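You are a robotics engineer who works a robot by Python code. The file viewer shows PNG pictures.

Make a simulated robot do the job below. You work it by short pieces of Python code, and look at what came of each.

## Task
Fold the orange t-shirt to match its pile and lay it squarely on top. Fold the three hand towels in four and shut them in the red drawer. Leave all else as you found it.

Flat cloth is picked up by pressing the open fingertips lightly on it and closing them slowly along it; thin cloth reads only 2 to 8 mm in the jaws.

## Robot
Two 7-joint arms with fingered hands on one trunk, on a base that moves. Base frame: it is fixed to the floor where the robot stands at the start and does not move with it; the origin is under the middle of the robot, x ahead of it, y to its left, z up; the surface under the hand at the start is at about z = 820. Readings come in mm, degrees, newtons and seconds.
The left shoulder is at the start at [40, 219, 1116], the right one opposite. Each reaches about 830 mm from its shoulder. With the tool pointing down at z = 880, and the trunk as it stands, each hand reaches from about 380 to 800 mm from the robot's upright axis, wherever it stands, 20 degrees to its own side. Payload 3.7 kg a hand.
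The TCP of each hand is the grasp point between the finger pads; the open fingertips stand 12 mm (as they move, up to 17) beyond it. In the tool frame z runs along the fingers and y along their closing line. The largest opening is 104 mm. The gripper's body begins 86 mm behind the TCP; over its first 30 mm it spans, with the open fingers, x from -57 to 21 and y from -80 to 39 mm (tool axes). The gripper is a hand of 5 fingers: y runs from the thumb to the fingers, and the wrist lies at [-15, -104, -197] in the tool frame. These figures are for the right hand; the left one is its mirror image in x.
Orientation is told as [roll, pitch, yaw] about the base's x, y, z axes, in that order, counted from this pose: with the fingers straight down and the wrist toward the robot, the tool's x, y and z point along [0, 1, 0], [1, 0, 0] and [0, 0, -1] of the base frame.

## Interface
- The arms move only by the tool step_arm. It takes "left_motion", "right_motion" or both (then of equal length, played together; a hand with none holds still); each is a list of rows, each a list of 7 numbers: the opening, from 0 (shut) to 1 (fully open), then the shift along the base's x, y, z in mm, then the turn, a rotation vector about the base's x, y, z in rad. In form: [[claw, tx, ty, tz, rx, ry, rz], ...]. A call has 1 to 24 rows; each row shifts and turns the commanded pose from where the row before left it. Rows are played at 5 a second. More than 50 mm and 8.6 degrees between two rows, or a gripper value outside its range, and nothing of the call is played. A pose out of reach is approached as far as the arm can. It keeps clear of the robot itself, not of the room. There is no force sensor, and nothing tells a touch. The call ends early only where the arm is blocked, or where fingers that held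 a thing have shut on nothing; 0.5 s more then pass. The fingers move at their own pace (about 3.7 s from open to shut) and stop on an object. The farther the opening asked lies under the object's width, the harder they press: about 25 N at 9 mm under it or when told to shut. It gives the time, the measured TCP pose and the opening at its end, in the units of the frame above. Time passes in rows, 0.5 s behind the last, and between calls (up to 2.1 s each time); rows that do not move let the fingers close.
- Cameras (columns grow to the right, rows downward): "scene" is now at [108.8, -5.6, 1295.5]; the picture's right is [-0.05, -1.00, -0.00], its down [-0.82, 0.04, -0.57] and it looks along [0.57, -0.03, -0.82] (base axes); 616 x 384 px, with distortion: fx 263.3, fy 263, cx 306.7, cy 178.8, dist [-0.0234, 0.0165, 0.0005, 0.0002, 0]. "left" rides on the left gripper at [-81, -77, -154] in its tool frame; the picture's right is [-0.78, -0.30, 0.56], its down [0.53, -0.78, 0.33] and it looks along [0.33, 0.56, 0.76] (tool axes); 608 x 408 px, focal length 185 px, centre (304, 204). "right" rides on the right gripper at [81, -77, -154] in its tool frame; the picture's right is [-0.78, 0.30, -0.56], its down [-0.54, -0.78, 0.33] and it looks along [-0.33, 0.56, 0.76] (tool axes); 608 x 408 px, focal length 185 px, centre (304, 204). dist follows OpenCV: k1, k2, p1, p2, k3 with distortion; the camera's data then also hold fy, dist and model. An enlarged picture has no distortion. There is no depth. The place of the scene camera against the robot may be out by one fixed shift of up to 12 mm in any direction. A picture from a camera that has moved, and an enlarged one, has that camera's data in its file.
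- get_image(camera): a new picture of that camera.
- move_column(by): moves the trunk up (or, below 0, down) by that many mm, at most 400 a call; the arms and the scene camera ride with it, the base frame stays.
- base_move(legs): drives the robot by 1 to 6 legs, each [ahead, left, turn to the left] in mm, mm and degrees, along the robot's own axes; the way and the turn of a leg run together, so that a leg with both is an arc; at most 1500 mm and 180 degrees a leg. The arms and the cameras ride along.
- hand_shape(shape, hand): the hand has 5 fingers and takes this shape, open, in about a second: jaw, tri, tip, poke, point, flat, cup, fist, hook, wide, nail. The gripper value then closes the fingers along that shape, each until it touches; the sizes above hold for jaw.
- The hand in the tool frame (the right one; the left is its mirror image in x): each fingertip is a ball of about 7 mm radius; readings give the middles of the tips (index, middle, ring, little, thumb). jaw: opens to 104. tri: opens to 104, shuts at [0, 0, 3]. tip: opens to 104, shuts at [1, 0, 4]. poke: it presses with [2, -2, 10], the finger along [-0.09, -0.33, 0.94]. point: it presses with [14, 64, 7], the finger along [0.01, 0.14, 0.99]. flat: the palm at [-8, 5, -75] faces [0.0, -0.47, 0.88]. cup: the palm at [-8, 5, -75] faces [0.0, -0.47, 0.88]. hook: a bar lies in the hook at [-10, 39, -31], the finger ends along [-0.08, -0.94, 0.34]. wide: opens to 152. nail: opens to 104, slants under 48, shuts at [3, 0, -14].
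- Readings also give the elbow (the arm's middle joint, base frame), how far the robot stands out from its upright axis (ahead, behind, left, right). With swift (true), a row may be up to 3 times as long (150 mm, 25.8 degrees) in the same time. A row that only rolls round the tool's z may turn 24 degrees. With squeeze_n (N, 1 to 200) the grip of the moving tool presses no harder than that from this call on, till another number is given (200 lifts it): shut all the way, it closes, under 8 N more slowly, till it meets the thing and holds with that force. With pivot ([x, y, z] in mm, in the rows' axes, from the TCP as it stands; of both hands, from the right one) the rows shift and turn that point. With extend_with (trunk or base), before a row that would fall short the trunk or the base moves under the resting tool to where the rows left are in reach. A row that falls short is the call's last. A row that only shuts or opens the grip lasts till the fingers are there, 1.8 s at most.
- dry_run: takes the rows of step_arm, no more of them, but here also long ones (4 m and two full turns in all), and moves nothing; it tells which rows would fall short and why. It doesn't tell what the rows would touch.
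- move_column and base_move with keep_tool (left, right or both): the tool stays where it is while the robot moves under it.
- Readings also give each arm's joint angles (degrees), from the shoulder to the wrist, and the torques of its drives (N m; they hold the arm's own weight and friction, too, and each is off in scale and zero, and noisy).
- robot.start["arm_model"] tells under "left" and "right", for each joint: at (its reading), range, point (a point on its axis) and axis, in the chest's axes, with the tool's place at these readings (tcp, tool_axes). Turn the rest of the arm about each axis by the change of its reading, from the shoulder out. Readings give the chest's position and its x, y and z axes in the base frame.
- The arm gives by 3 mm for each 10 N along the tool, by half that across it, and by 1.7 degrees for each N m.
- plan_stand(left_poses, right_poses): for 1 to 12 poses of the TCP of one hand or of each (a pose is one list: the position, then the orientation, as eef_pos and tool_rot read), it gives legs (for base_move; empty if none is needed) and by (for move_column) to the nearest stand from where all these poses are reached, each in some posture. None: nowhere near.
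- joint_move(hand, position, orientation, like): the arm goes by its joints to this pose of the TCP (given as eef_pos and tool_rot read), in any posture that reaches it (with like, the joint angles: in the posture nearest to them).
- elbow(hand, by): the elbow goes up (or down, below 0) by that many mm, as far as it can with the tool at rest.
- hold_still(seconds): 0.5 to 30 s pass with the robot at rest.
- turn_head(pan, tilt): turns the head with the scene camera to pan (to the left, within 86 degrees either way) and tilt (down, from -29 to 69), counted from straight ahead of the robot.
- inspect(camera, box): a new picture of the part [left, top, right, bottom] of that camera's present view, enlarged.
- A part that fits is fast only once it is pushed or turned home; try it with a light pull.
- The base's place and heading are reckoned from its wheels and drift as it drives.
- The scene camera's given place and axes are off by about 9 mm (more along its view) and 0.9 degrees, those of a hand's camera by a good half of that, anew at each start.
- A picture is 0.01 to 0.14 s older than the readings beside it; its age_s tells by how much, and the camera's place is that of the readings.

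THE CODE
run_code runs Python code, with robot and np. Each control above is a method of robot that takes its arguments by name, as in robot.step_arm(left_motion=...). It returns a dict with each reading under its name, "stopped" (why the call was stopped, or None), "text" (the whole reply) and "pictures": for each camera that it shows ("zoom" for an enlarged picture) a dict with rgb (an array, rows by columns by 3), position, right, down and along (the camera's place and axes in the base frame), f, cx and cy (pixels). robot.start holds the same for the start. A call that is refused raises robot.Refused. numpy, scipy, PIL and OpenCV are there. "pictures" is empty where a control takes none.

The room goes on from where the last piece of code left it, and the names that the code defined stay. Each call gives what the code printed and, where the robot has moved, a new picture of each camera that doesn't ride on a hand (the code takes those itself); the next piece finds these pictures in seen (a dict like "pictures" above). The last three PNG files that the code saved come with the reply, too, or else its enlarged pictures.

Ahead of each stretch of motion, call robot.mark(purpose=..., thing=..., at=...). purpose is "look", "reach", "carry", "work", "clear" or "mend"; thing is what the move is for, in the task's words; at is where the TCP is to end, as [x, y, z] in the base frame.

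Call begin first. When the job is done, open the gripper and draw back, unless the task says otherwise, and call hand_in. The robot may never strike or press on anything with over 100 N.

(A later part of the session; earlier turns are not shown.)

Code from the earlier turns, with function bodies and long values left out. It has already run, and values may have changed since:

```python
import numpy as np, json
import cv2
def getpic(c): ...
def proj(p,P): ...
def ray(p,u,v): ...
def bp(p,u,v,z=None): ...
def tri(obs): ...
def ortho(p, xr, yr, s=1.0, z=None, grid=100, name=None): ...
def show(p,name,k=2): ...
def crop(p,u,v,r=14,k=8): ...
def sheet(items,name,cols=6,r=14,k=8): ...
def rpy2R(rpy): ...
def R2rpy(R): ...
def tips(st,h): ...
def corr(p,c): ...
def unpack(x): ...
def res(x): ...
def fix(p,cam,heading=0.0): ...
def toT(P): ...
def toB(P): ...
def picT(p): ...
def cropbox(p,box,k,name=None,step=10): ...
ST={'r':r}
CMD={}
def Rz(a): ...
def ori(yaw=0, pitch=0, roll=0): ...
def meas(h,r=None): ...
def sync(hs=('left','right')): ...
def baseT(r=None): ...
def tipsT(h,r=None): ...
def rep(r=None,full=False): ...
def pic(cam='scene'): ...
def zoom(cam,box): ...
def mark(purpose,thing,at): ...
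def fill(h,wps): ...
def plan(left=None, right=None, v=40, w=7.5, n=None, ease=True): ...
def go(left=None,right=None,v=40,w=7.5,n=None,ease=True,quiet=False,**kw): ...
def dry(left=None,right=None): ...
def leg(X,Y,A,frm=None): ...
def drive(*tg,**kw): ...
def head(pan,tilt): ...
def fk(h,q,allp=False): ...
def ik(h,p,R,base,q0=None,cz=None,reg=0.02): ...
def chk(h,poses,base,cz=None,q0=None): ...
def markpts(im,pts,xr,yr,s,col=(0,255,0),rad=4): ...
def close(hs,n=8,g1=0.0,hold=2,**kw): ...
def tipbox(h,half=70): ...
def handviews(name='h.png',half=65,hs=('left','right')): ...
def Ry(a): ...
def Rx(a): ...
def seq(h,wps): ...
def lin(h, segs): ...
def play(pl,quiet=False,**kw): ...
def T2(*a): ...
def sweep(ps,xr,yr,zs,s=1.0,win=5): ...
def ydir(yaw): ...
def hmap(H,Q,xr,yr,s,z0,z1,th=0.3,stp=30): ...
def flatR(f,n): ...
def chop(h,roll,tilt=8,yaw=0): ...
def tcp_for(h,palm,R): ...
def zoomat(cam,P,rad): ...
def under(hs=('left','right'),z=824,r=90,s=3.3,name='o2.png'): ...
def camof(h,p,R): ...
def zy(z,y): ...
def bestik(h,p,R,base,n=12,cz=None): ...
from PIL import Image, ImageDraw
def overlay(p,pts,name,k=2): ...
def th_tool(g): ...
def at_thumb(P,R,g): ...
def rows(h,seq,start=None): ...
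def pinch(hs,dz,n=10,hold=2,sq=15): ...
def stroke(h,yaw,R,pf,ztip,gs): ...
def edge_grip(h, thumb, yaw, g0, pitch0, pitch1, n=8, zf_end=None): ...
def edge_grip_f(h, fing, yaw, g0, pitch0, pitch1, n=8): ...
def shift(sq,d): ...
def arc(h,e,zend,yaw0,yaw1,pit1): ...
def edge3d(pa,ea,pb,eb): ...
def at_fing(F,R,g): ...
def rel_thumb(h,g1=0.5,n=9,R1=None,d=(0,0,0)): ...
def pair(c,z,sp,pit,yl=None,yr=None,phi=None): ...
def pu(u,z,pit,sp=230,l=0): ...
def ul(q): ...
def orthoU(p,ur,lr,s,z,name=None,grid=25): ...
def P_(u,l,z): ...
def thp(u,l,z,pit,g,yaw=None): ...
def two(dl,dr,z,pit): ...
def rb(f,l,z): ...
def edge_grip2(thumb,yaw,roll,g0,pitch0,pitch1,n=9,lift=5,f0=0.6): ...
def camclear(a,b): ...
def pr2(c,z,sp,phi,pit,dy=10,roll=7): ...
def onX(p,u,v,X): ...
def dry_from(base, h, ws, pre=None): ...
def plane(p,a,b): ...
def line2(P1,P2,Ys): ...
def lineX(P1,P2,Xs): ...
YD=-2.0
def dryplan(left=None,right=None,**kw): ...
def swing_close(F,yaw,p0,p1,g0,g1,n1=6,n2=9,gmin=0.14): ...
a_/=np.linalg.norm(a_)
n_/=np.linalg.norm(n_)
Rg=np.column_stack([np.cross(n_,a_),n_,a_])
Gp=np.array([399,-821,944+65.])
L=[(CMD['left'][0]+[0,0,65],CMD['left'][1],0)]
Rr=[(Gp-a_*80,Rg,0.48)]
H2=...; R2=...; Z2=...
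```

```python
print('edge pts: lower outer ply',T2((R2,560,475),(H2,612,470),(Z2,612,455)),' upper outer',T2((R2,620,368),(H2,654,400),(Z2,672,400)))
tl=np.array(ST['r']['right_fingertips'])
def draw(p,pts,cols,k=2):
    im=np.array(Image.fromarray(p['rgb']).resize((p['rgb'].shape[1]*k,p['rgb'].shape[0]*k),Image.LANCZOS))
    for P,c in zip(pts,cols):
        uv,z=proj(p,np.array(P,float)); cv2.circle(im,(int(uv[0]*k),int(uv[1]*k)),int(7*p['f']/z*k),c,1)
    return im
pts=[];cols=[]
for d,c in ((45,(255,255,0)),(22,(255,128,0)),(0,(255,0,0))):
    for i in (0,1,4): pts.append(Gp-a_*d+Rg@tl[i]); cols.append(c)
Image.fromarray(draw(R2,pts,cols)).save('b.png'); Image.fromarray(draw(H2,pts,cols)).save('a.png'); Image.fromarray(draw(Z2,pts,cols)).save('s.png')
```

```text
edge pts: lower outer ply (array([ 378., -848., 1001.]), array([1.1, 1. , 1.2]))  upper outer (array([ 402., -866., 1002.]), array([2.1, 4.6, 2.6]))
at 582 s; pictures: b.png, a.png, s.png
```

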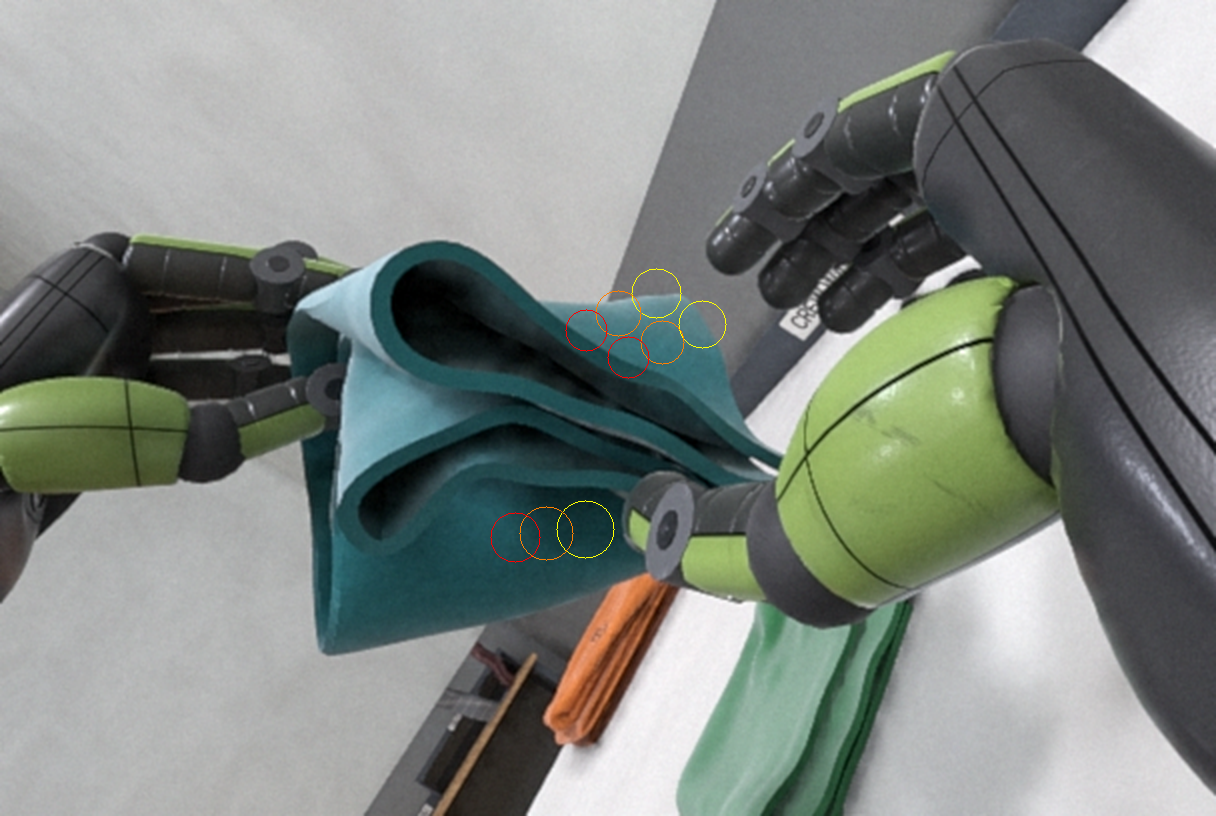

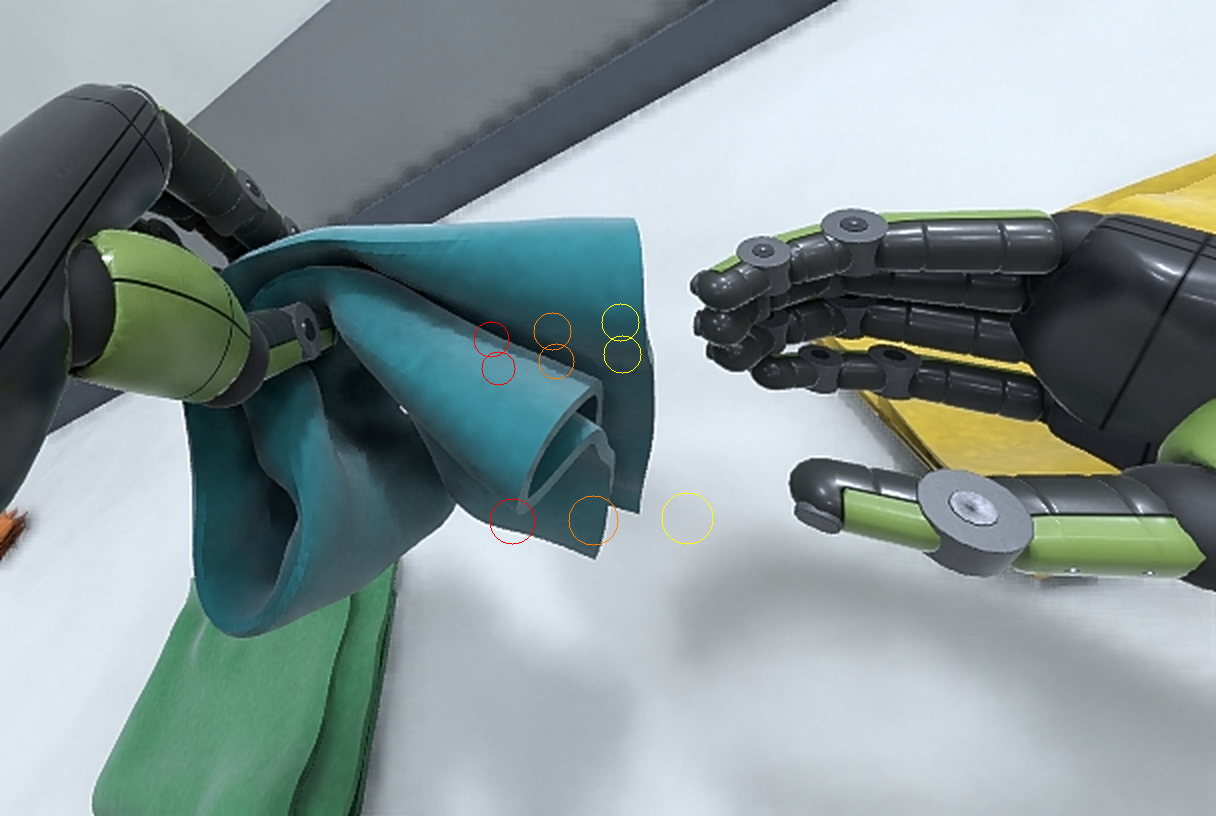

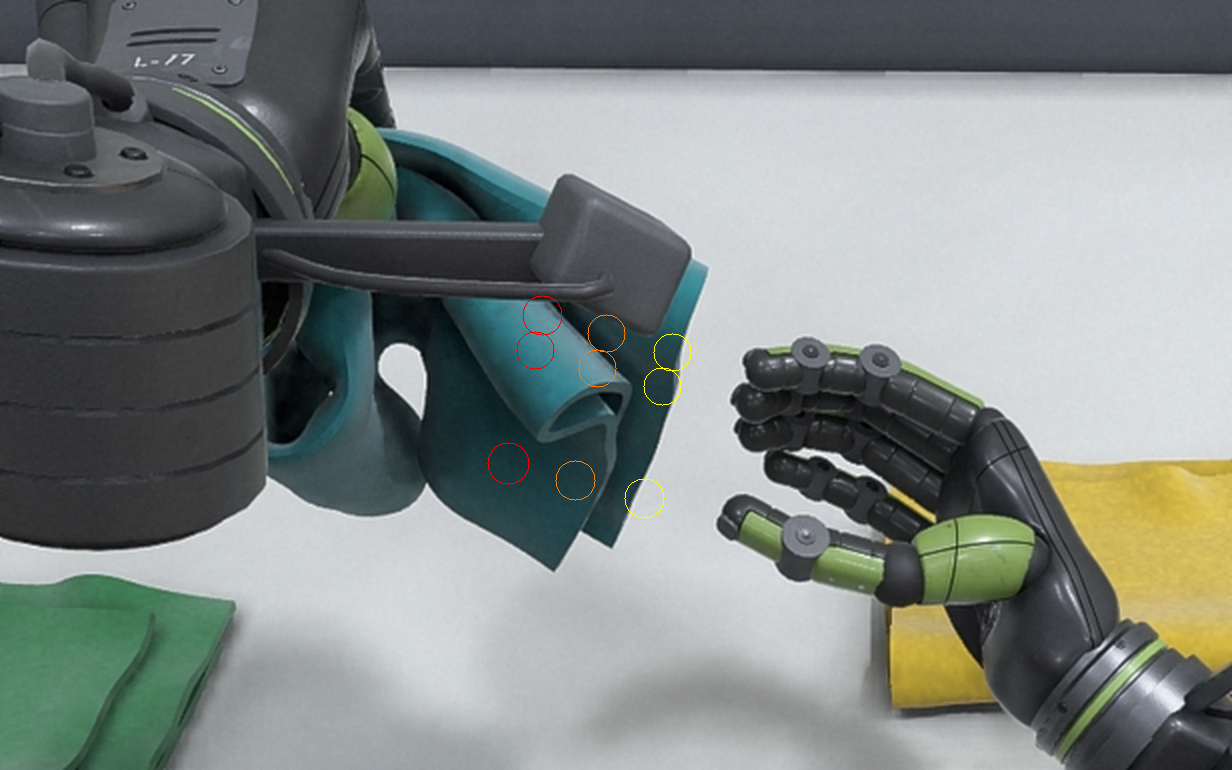

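```python
G2=Gp+[-6,2,-1]
play({'right':lin('right',[(G2-a_*55,Rg,0.48,2),(G2,Rg,0.48,4),(G2+n_*3,Rg,0.0,10),(None,None,0,1)])},squeeze_n=12)
H2=zoomat('left',(400,-850,1000),110); show(H2,'a.png',2)
R2=zoom('right',tipbox('right',110)); show(R2,'b.png',2)
Z2=zoomat('scene',(400,-850,1010),130); show(Z2,'s.png',2)
```

```text
t 587.5 stopped: None base [-216.99 -960.89   -1.9 ] chest z 1154.8
  left T [ 399.6 -789.7 1080.2] rpy [  0.3 -42.1   5.7] err [-0.4  0.3  0.2] w 0.0 tipz [1083.6 1082.8 1080.8 1091.3 1071.5] elb [  67. -542. 1239.]
  right T [ 395.7 -819.5 1008.2] rpy [109.7 -10.   -3.6] err [-0.2 -0.3 -0.3] w 14.3 tipz [1017.5 1001.7  984.8  965.9 1007.7] elb [   41. -1144.   931.]
at 588 s; pictures: scene, a.png, b.png, s.png
```

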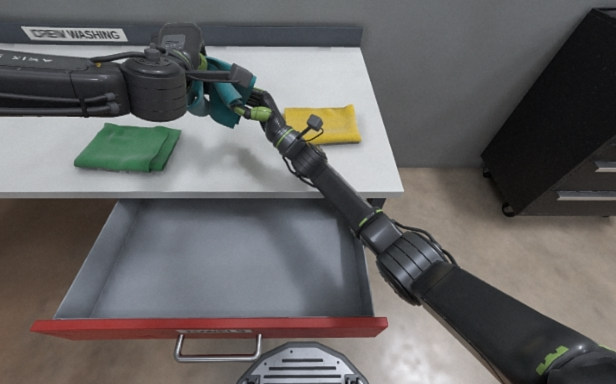

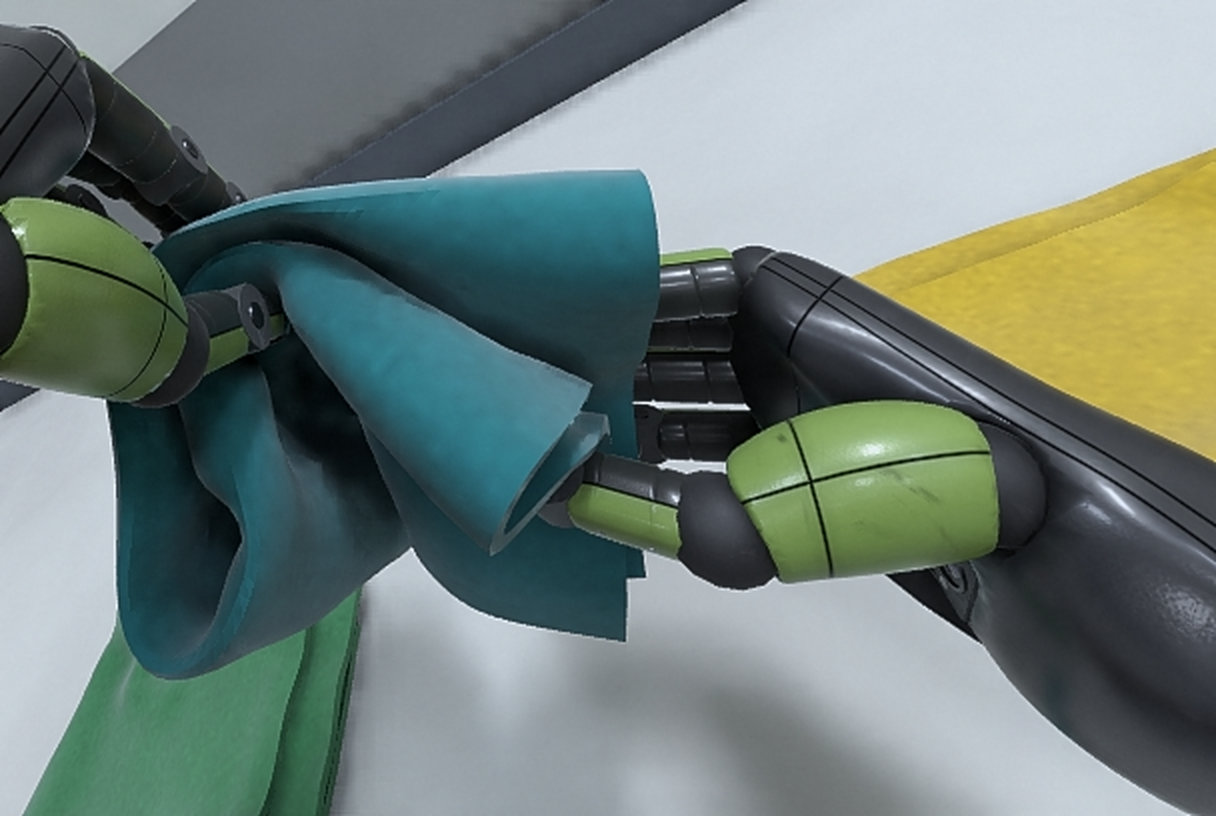

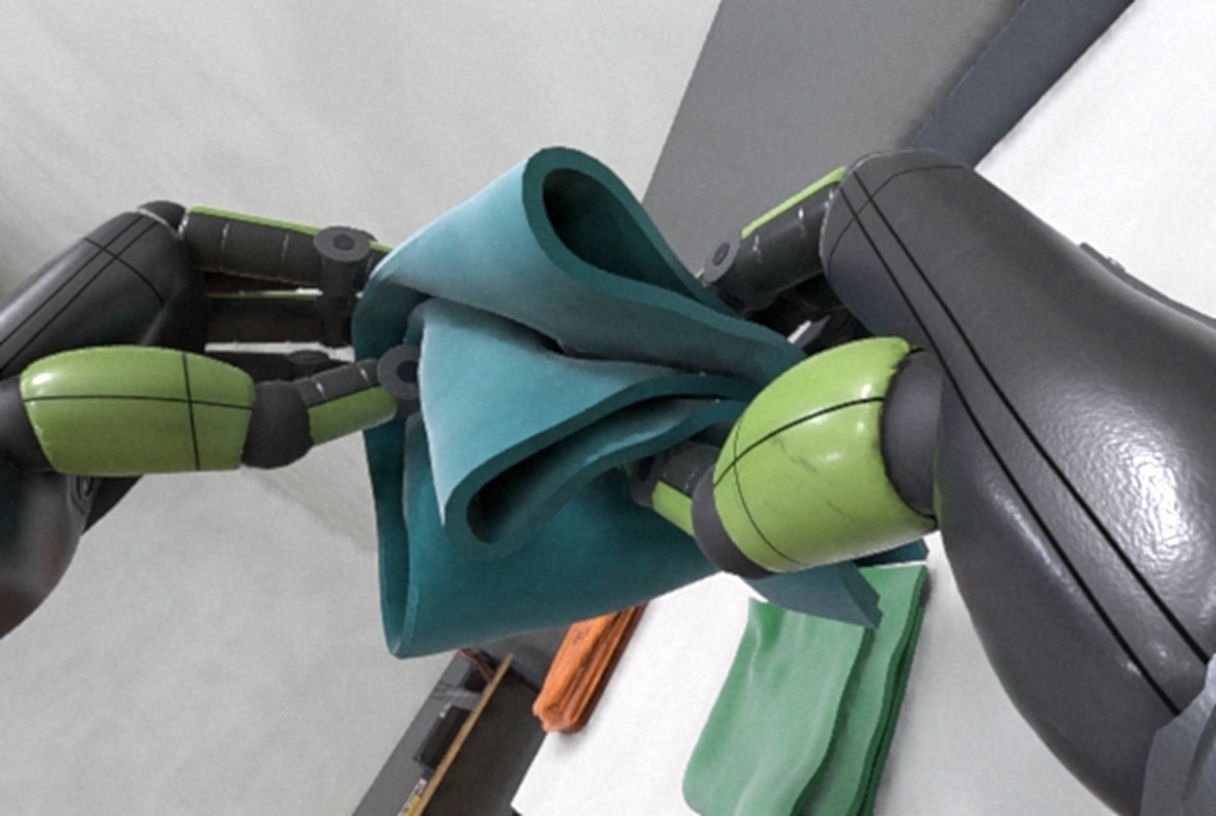

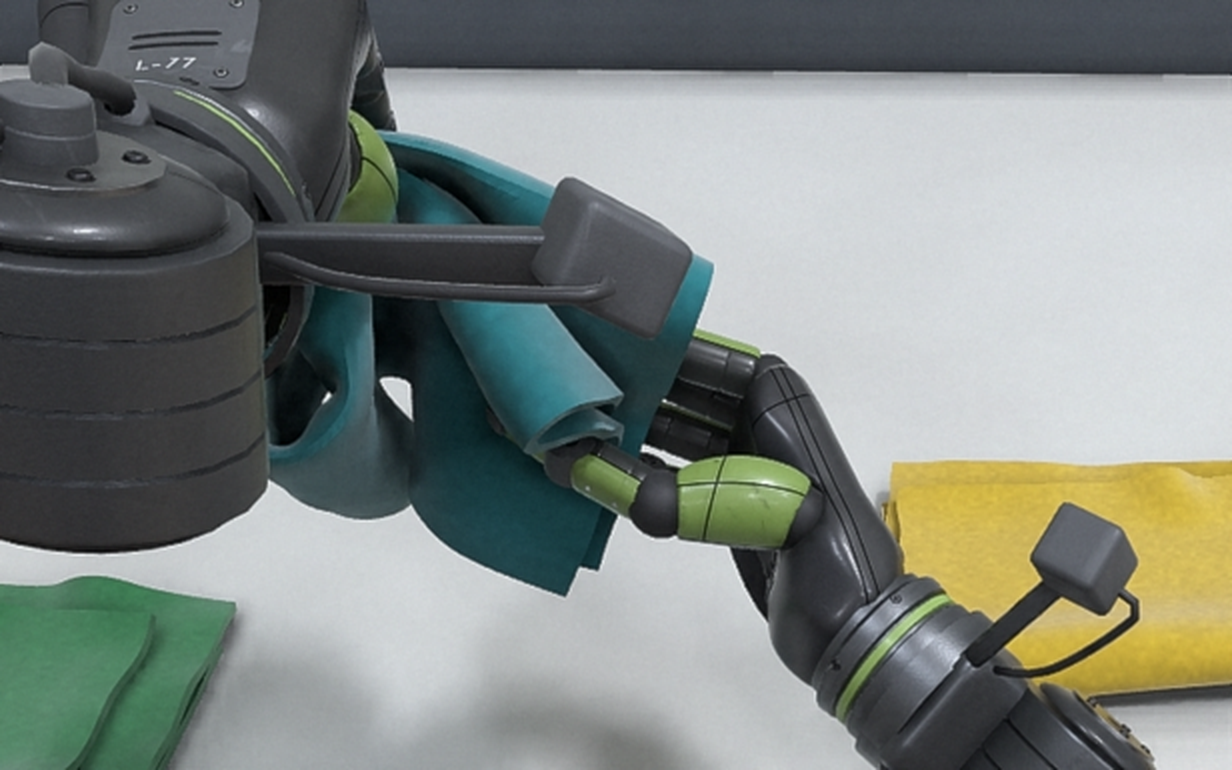

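```python
pL,RL,_=CMD['left']
mark('clear','teal hand towel',(360,-620,1080))
play({'left':lin('left',[(pL,RL,0.42,8)])},quiet=True)
L=[(pL-RL[:,2]*45+[0,15,0],RL,0.5),((350,-690,1115),ori(YD-5,-32),0.55),((370,-600,1060),ori(YD-12,-22),0.6),((390,-540,1010),ori(YD-20,-12),0.65)]
Rr=[(CMD['right'][0]+[0,-6,6],Rg,0),((392,-850,1040),ori(-2,-10,80),0),((370,-850,1062),ori(15,-12,42),0),((320,-830,1062),ori(45,-12,8),0)]
if dryplan(left=L,right=Rr,v=26,w=6.5):
    mark('carry','teal hand towel',(150,-880,722))
    go(left=L,right=Rr,v=26,w=6.5)
    R2=zoomat('right',(320,-830,980),150); show(R2,'b.png',2)
    Z2=zoomat('scene',(320,-830,980),150); show(Z2,'s.png',2)
    H2=zoomat('left',(320,-830,960),170); show(H2,'a.png',2)
```

```text
20 rows: every row is in reach
t 595.5 stopped: None base [-216.99 -960.89   -1.9 ] chest z 1154.9
  left T [ 388.7 -540.6 1010.5] rpy [ -0.1 -12.1 -22. ] err [-1.3 -0.6  0.5] w 67.1 tipz [1015.1 1014.8 1018.9 1030.5  999.4] elb [ -34. -456. 1197.]
  right T [ 320.2 -830.2 1061.6] rpy [  8.2 -11.7  44.9] err [ 0.2 -0.2 -0.4] w 10.3 tipz [1061.  1059.  1058.8 1069.3 1057.4] elb [   93. -1198.  1316.]
at 596 s; pictures: scene, b.png, s.png, a.png
```

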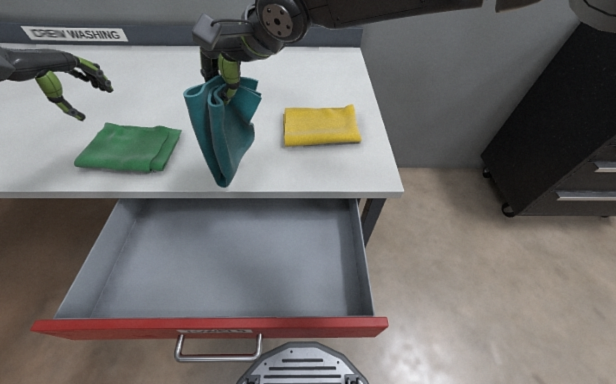

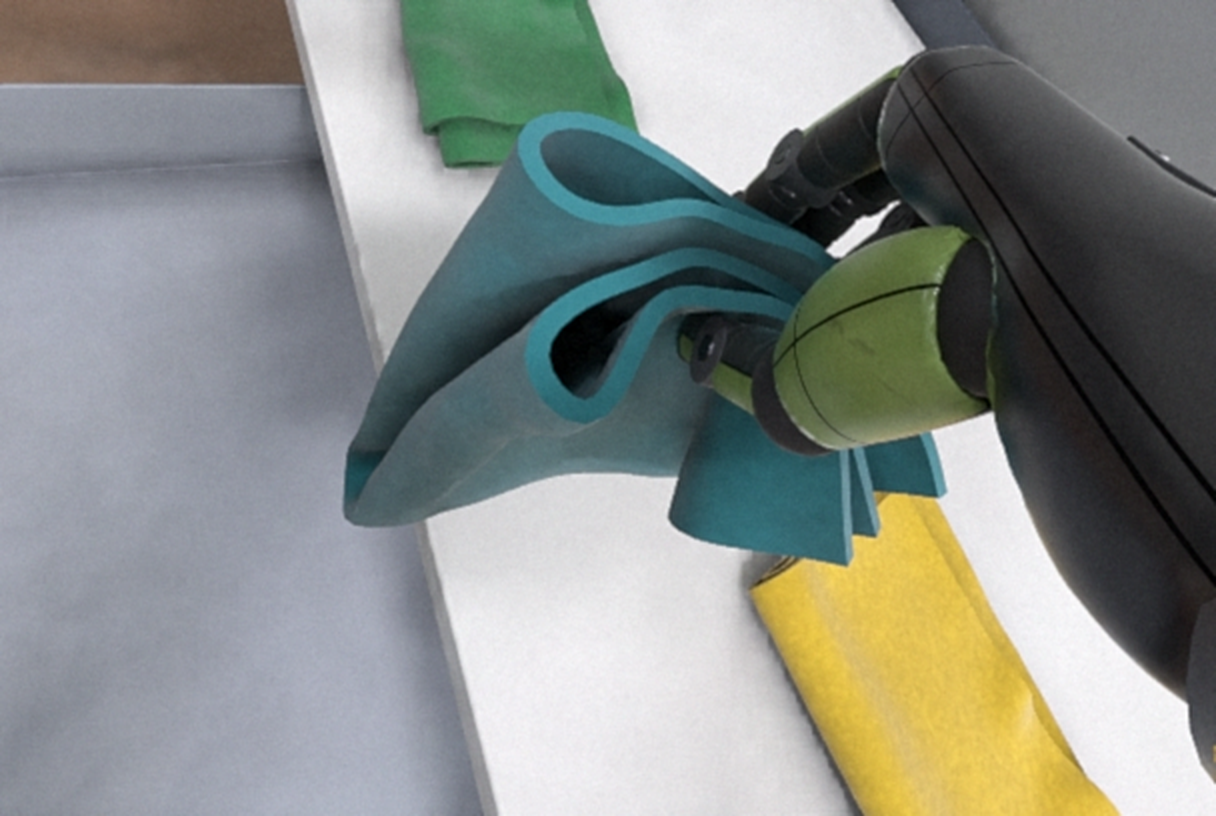

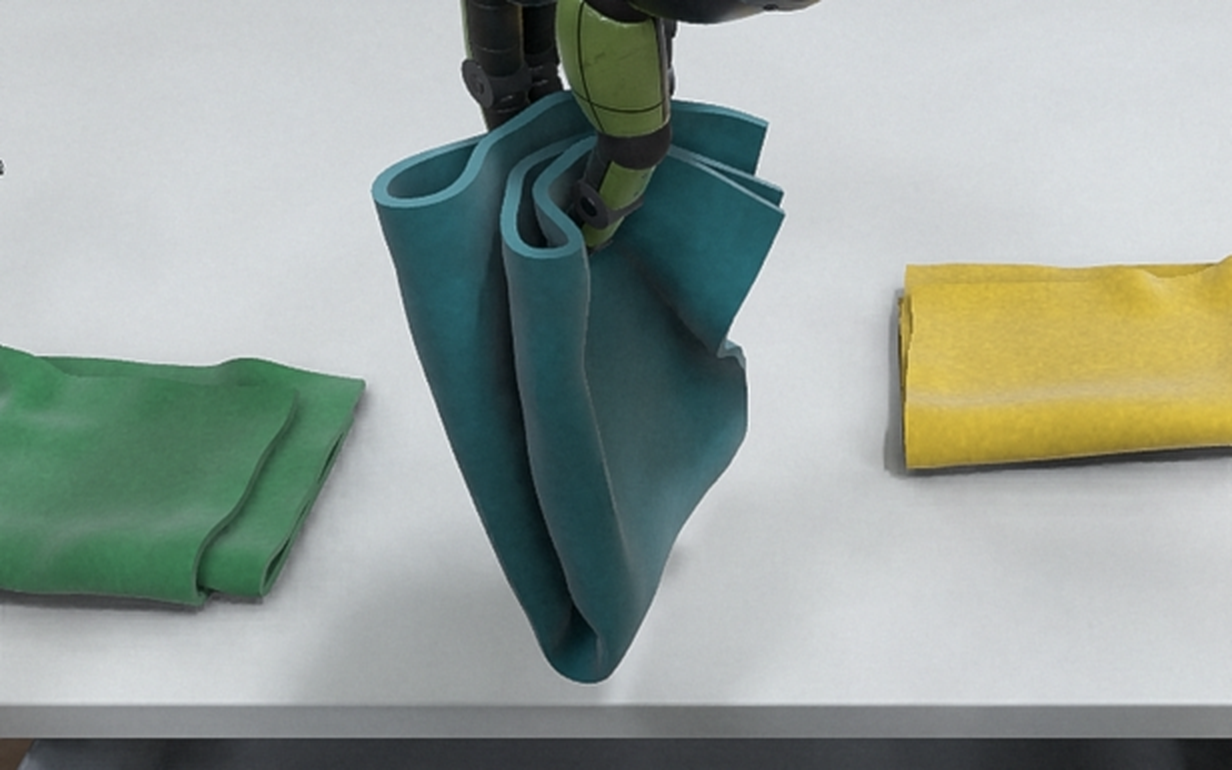

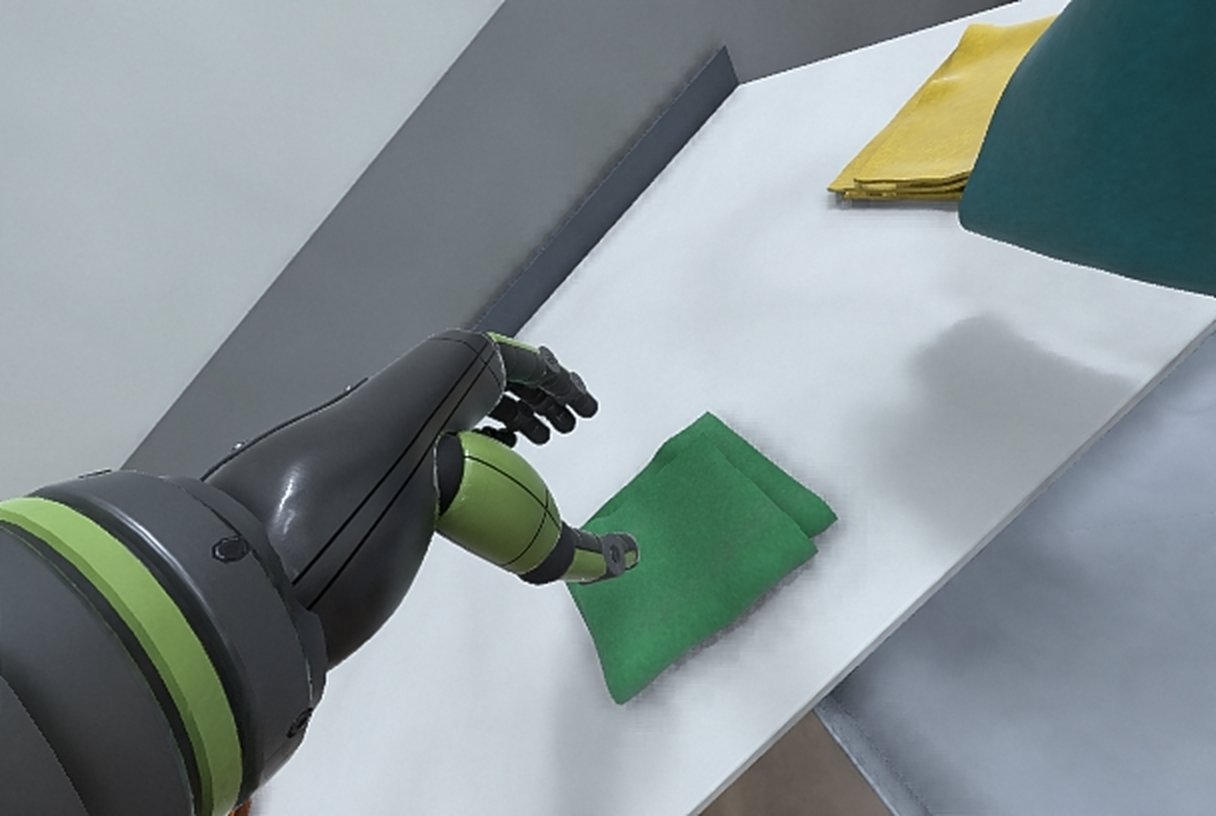

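```python
Rr=[((235,-760,1040),ori(72,-15,3),0),((165,-680,985),ori(88,-18,0),0),((152,-652,905),ori(88,-20,0),0),((150,-690,858),ori(88,-22,0),0),((149,-775,785),ori(88,-24,0),0)]
if dryplan(right=Rr+[((147,-850,740),ori(88,-25,0),0),((146,-878,722),ori(88,-22,0),0)],v=26,w=6.5):
    mark('carry','teal hand towel',(146,-878,722))
    go(right=Rr,v=25,w=6.5)
    R2=zoomat('right',(150,-750,730),150); show(R2,'b.png',2)
    Z2=zoomat('scene',(150,-750,740),160); show(Z2,'s.png',2)
```

```text
25 rows: every row is in reach
t 600.7 stopped: None base [-216.99 -960.89   -1.9 ] chest z 1154.1
  left T [ 389.1 -540.5 1010.9] rpy [ -0.1 -12.1 -22. ] err [-0.9 -0.5  0.9] w 67.2 tipz [1015.5 1015.2 1019.3 1030.9  999.8] elb [ -33. -457. 1196.]
  right T [ 149.  -776.2  785.1] rpy [  0.1 -24.   87.7] err [ 0.  -1.2  0.1] w 9.4 tipz [786.4 787.  787.6 798.2 780.5] elb [   85. -1232.   990.]
at 601 s; pictures: scene, b.png, s.png
```

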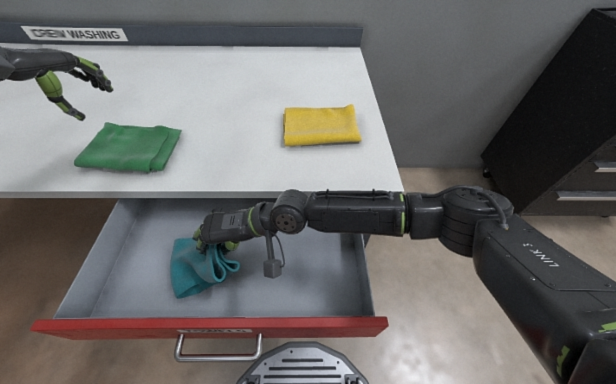

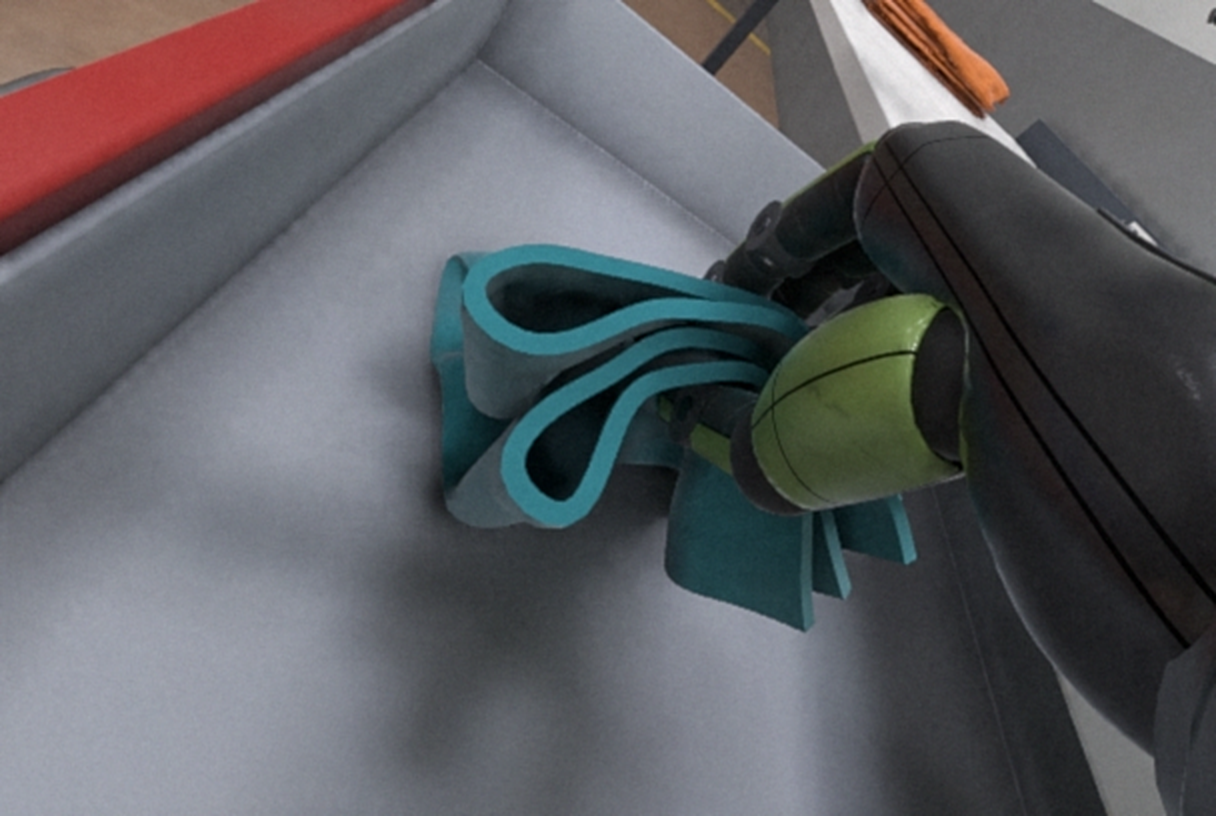

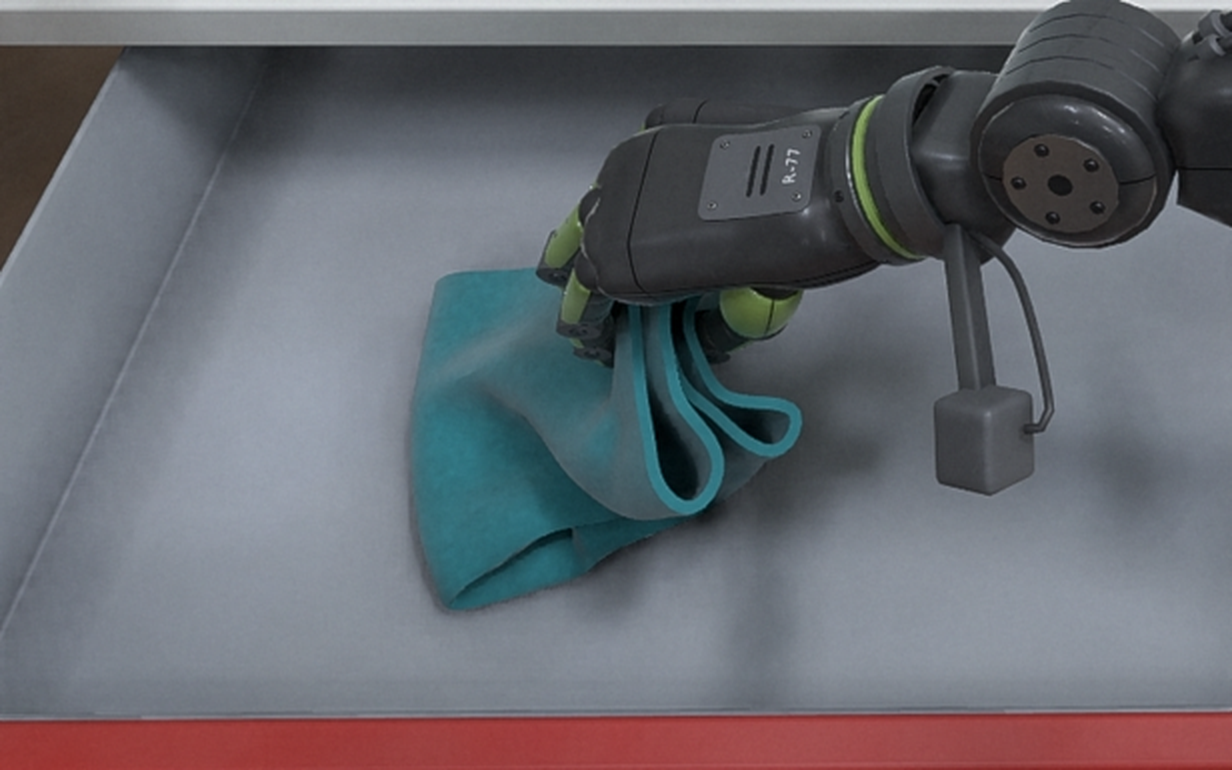

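```python
print(CMD['right'], CMD['left'])
rep(full=True)
p=pic('scene'); show(p,'sc.png',2)
```

```text
[array([ 149., -775.,  785.]), array([[-1.  ,  0.03,  0.01],
       [ 0.03,  0.91,  0.41],
       [-0.  ,  0.41, -0.91]]), 0.0] [array([ 390., -540., 1010.]), array([[ 0.37,  0.91,  0.19],
       [ 0.93, -0.37, -0.08],
       [-0.  ,  0.21, -0.98]]), 0.65]
t 600.7 stopped: None base [-216.99 -960.89   -1.9 ] chest z 1154.1
  left T [ 389.1 -540.5 1010.9] rpy [ -0.1 -12.1 -22. ] err [-0.9 -0.5  0.9] w 67.2 tipz [1015.5 1015.2 1019.3 1030.9  999.8] elb [ -33. -457. 1196.]
    q [112.6, 69.2, -116.2, 76.7, 115.9, -40.1, -22.9] tq [11.88, -4.59, 7.05, -1.66, 0.21, 0.91, 0.0] tips [[-6.1, 39.9, 3.9], [10.7, 39.4, 4.0], [28.3, 40.4, 0.0], [41.5, 42.3, -11.5], [-0.1, -41.5, 2.5]]
  right T [ 149.  -776.2  785.1] rpy [  0.1 -24.   87.7] err [ 0.  -1.2  0.1] w 9.4 tipz [786.4 787.  787.6 798.2 780.5] elb [   85. -1232.   990.]
    q [58.7, 11.3, -94.8, 88.2, 81.4, -19.6, -25.2] tq [14.59, -2.93, 5.66, 3.37, 0.12, 0.82, 0.05] tips [[5.7, 13.1, 4.4], [-11.3, 11.4, 3.0], [-27.9, 7.0, 0.3], [-42.2, 7.5, -11.1], [2.7, -8.2, 1.4]]
at 601 s; pictures: sc.png
```

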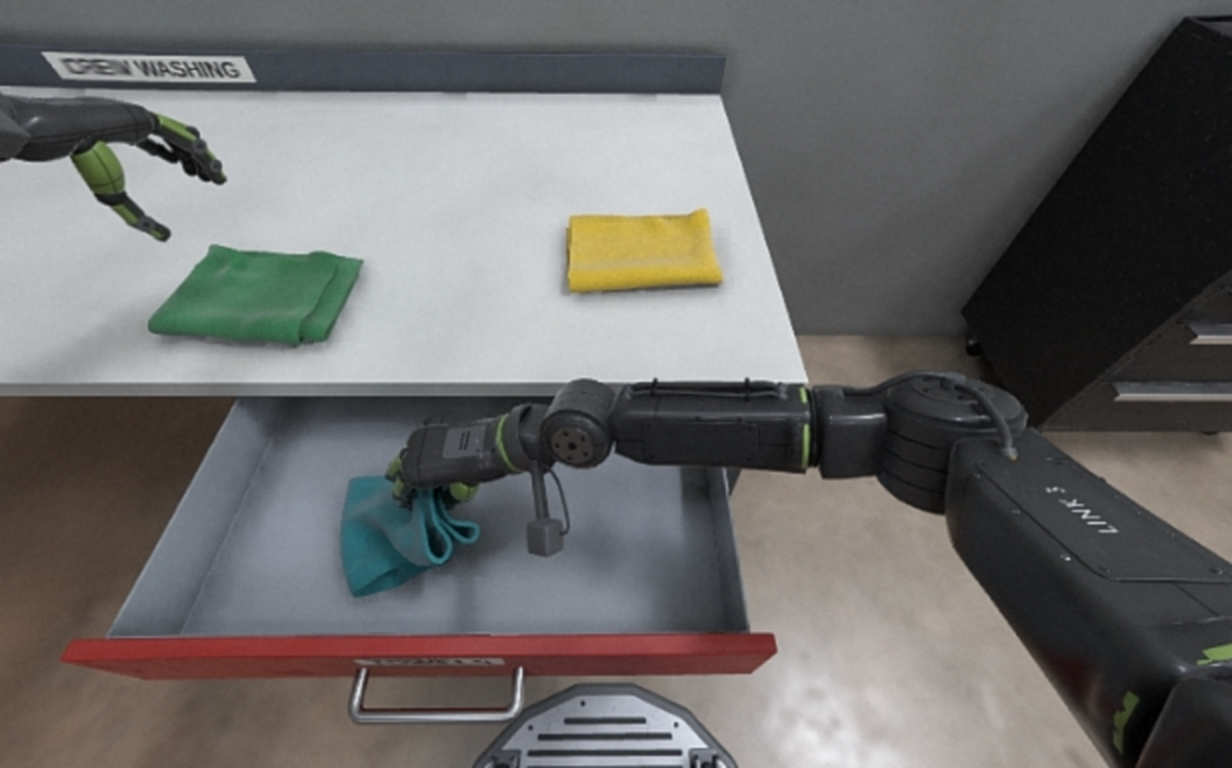

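```python
Z=zoomat('scene',(150,-740,720),170); show(Z,'z1.png',2)
p=pic('right'); show(p,'r.png',2)
p=pic('left'); show(p,'l.png',2)
```

```text
at 601 s; pictures: z1.png, r.png, l.png
```

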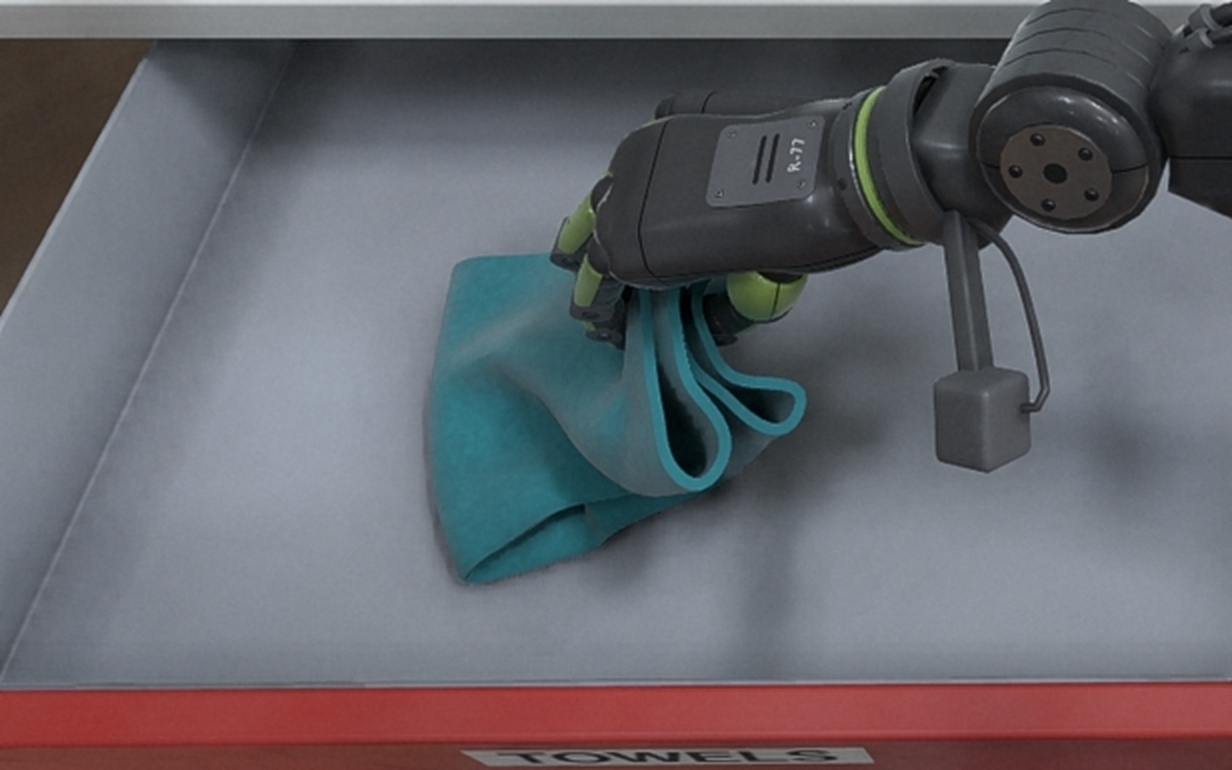

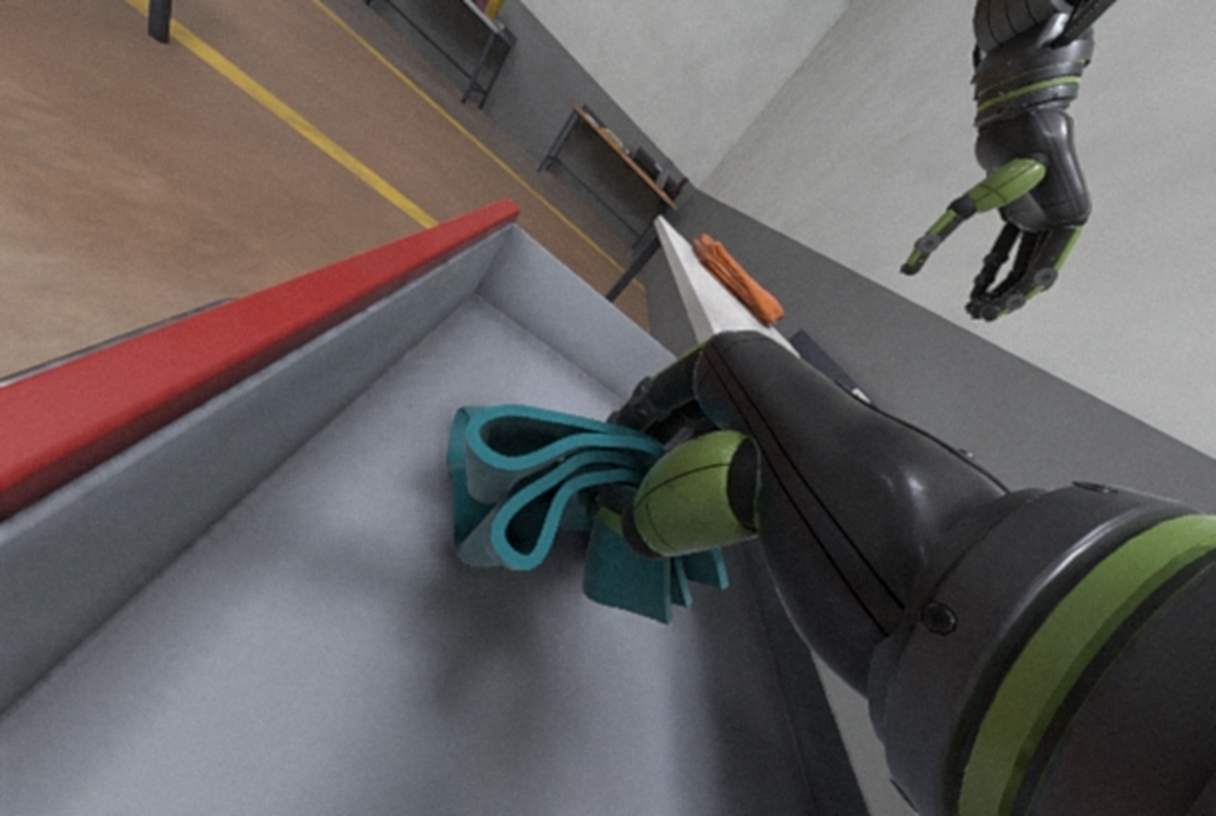

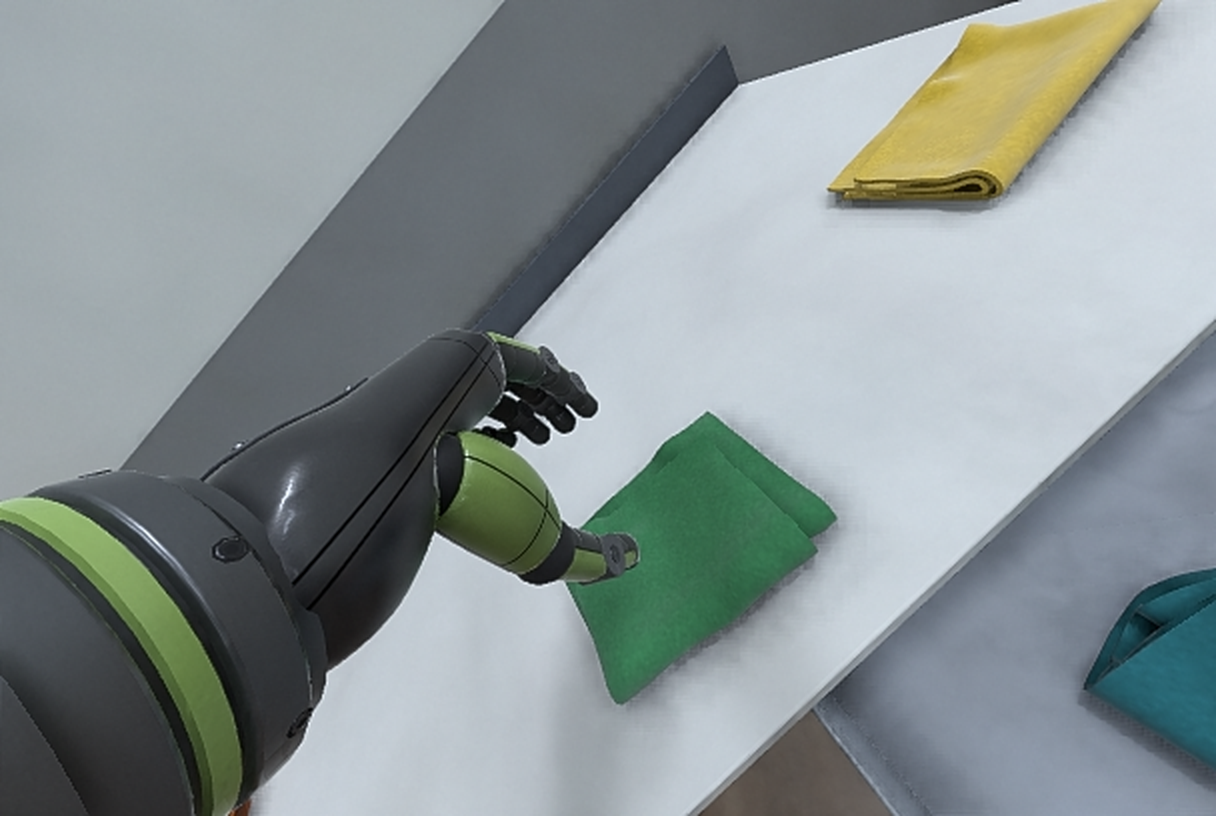

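```python
mark('carry','teal hand towel',(146,-878,722))
go(right=[((147,-850,740),ori(88,-25),0),((146,-878,722),ori(88,-22),0)],v=25)
Z=zoomat('scene',(150,-790,700),190); show(Z,'z1.png',2)
p=pic('right'); show(p,'r.png',2)
```

```text
t 603.0 stopped: None base [-216.99 -960.89   -1.9 ] chest z 1154.4
  left T [ 389.1 -540.3 1010.6] rpy [ -0.1 -12.1 -22. ] err [-0.9 -0.3  0.6] w 67.2 tipz [1015.2 1014.9 1019.  1030.6  999.5] elb [ -33. -456. 1196.]
  right T [ 145.9 -879.4  721.2] rpy [  0.4 -21.9  87.8] err [-0.1 -1.4 -0.8] w 9.2 tipz [722.  722.6 723.4 734.  716.9] elb [   40. -1304.   963.]
at 603 s; pictures: scene, z1.png, r.png
```

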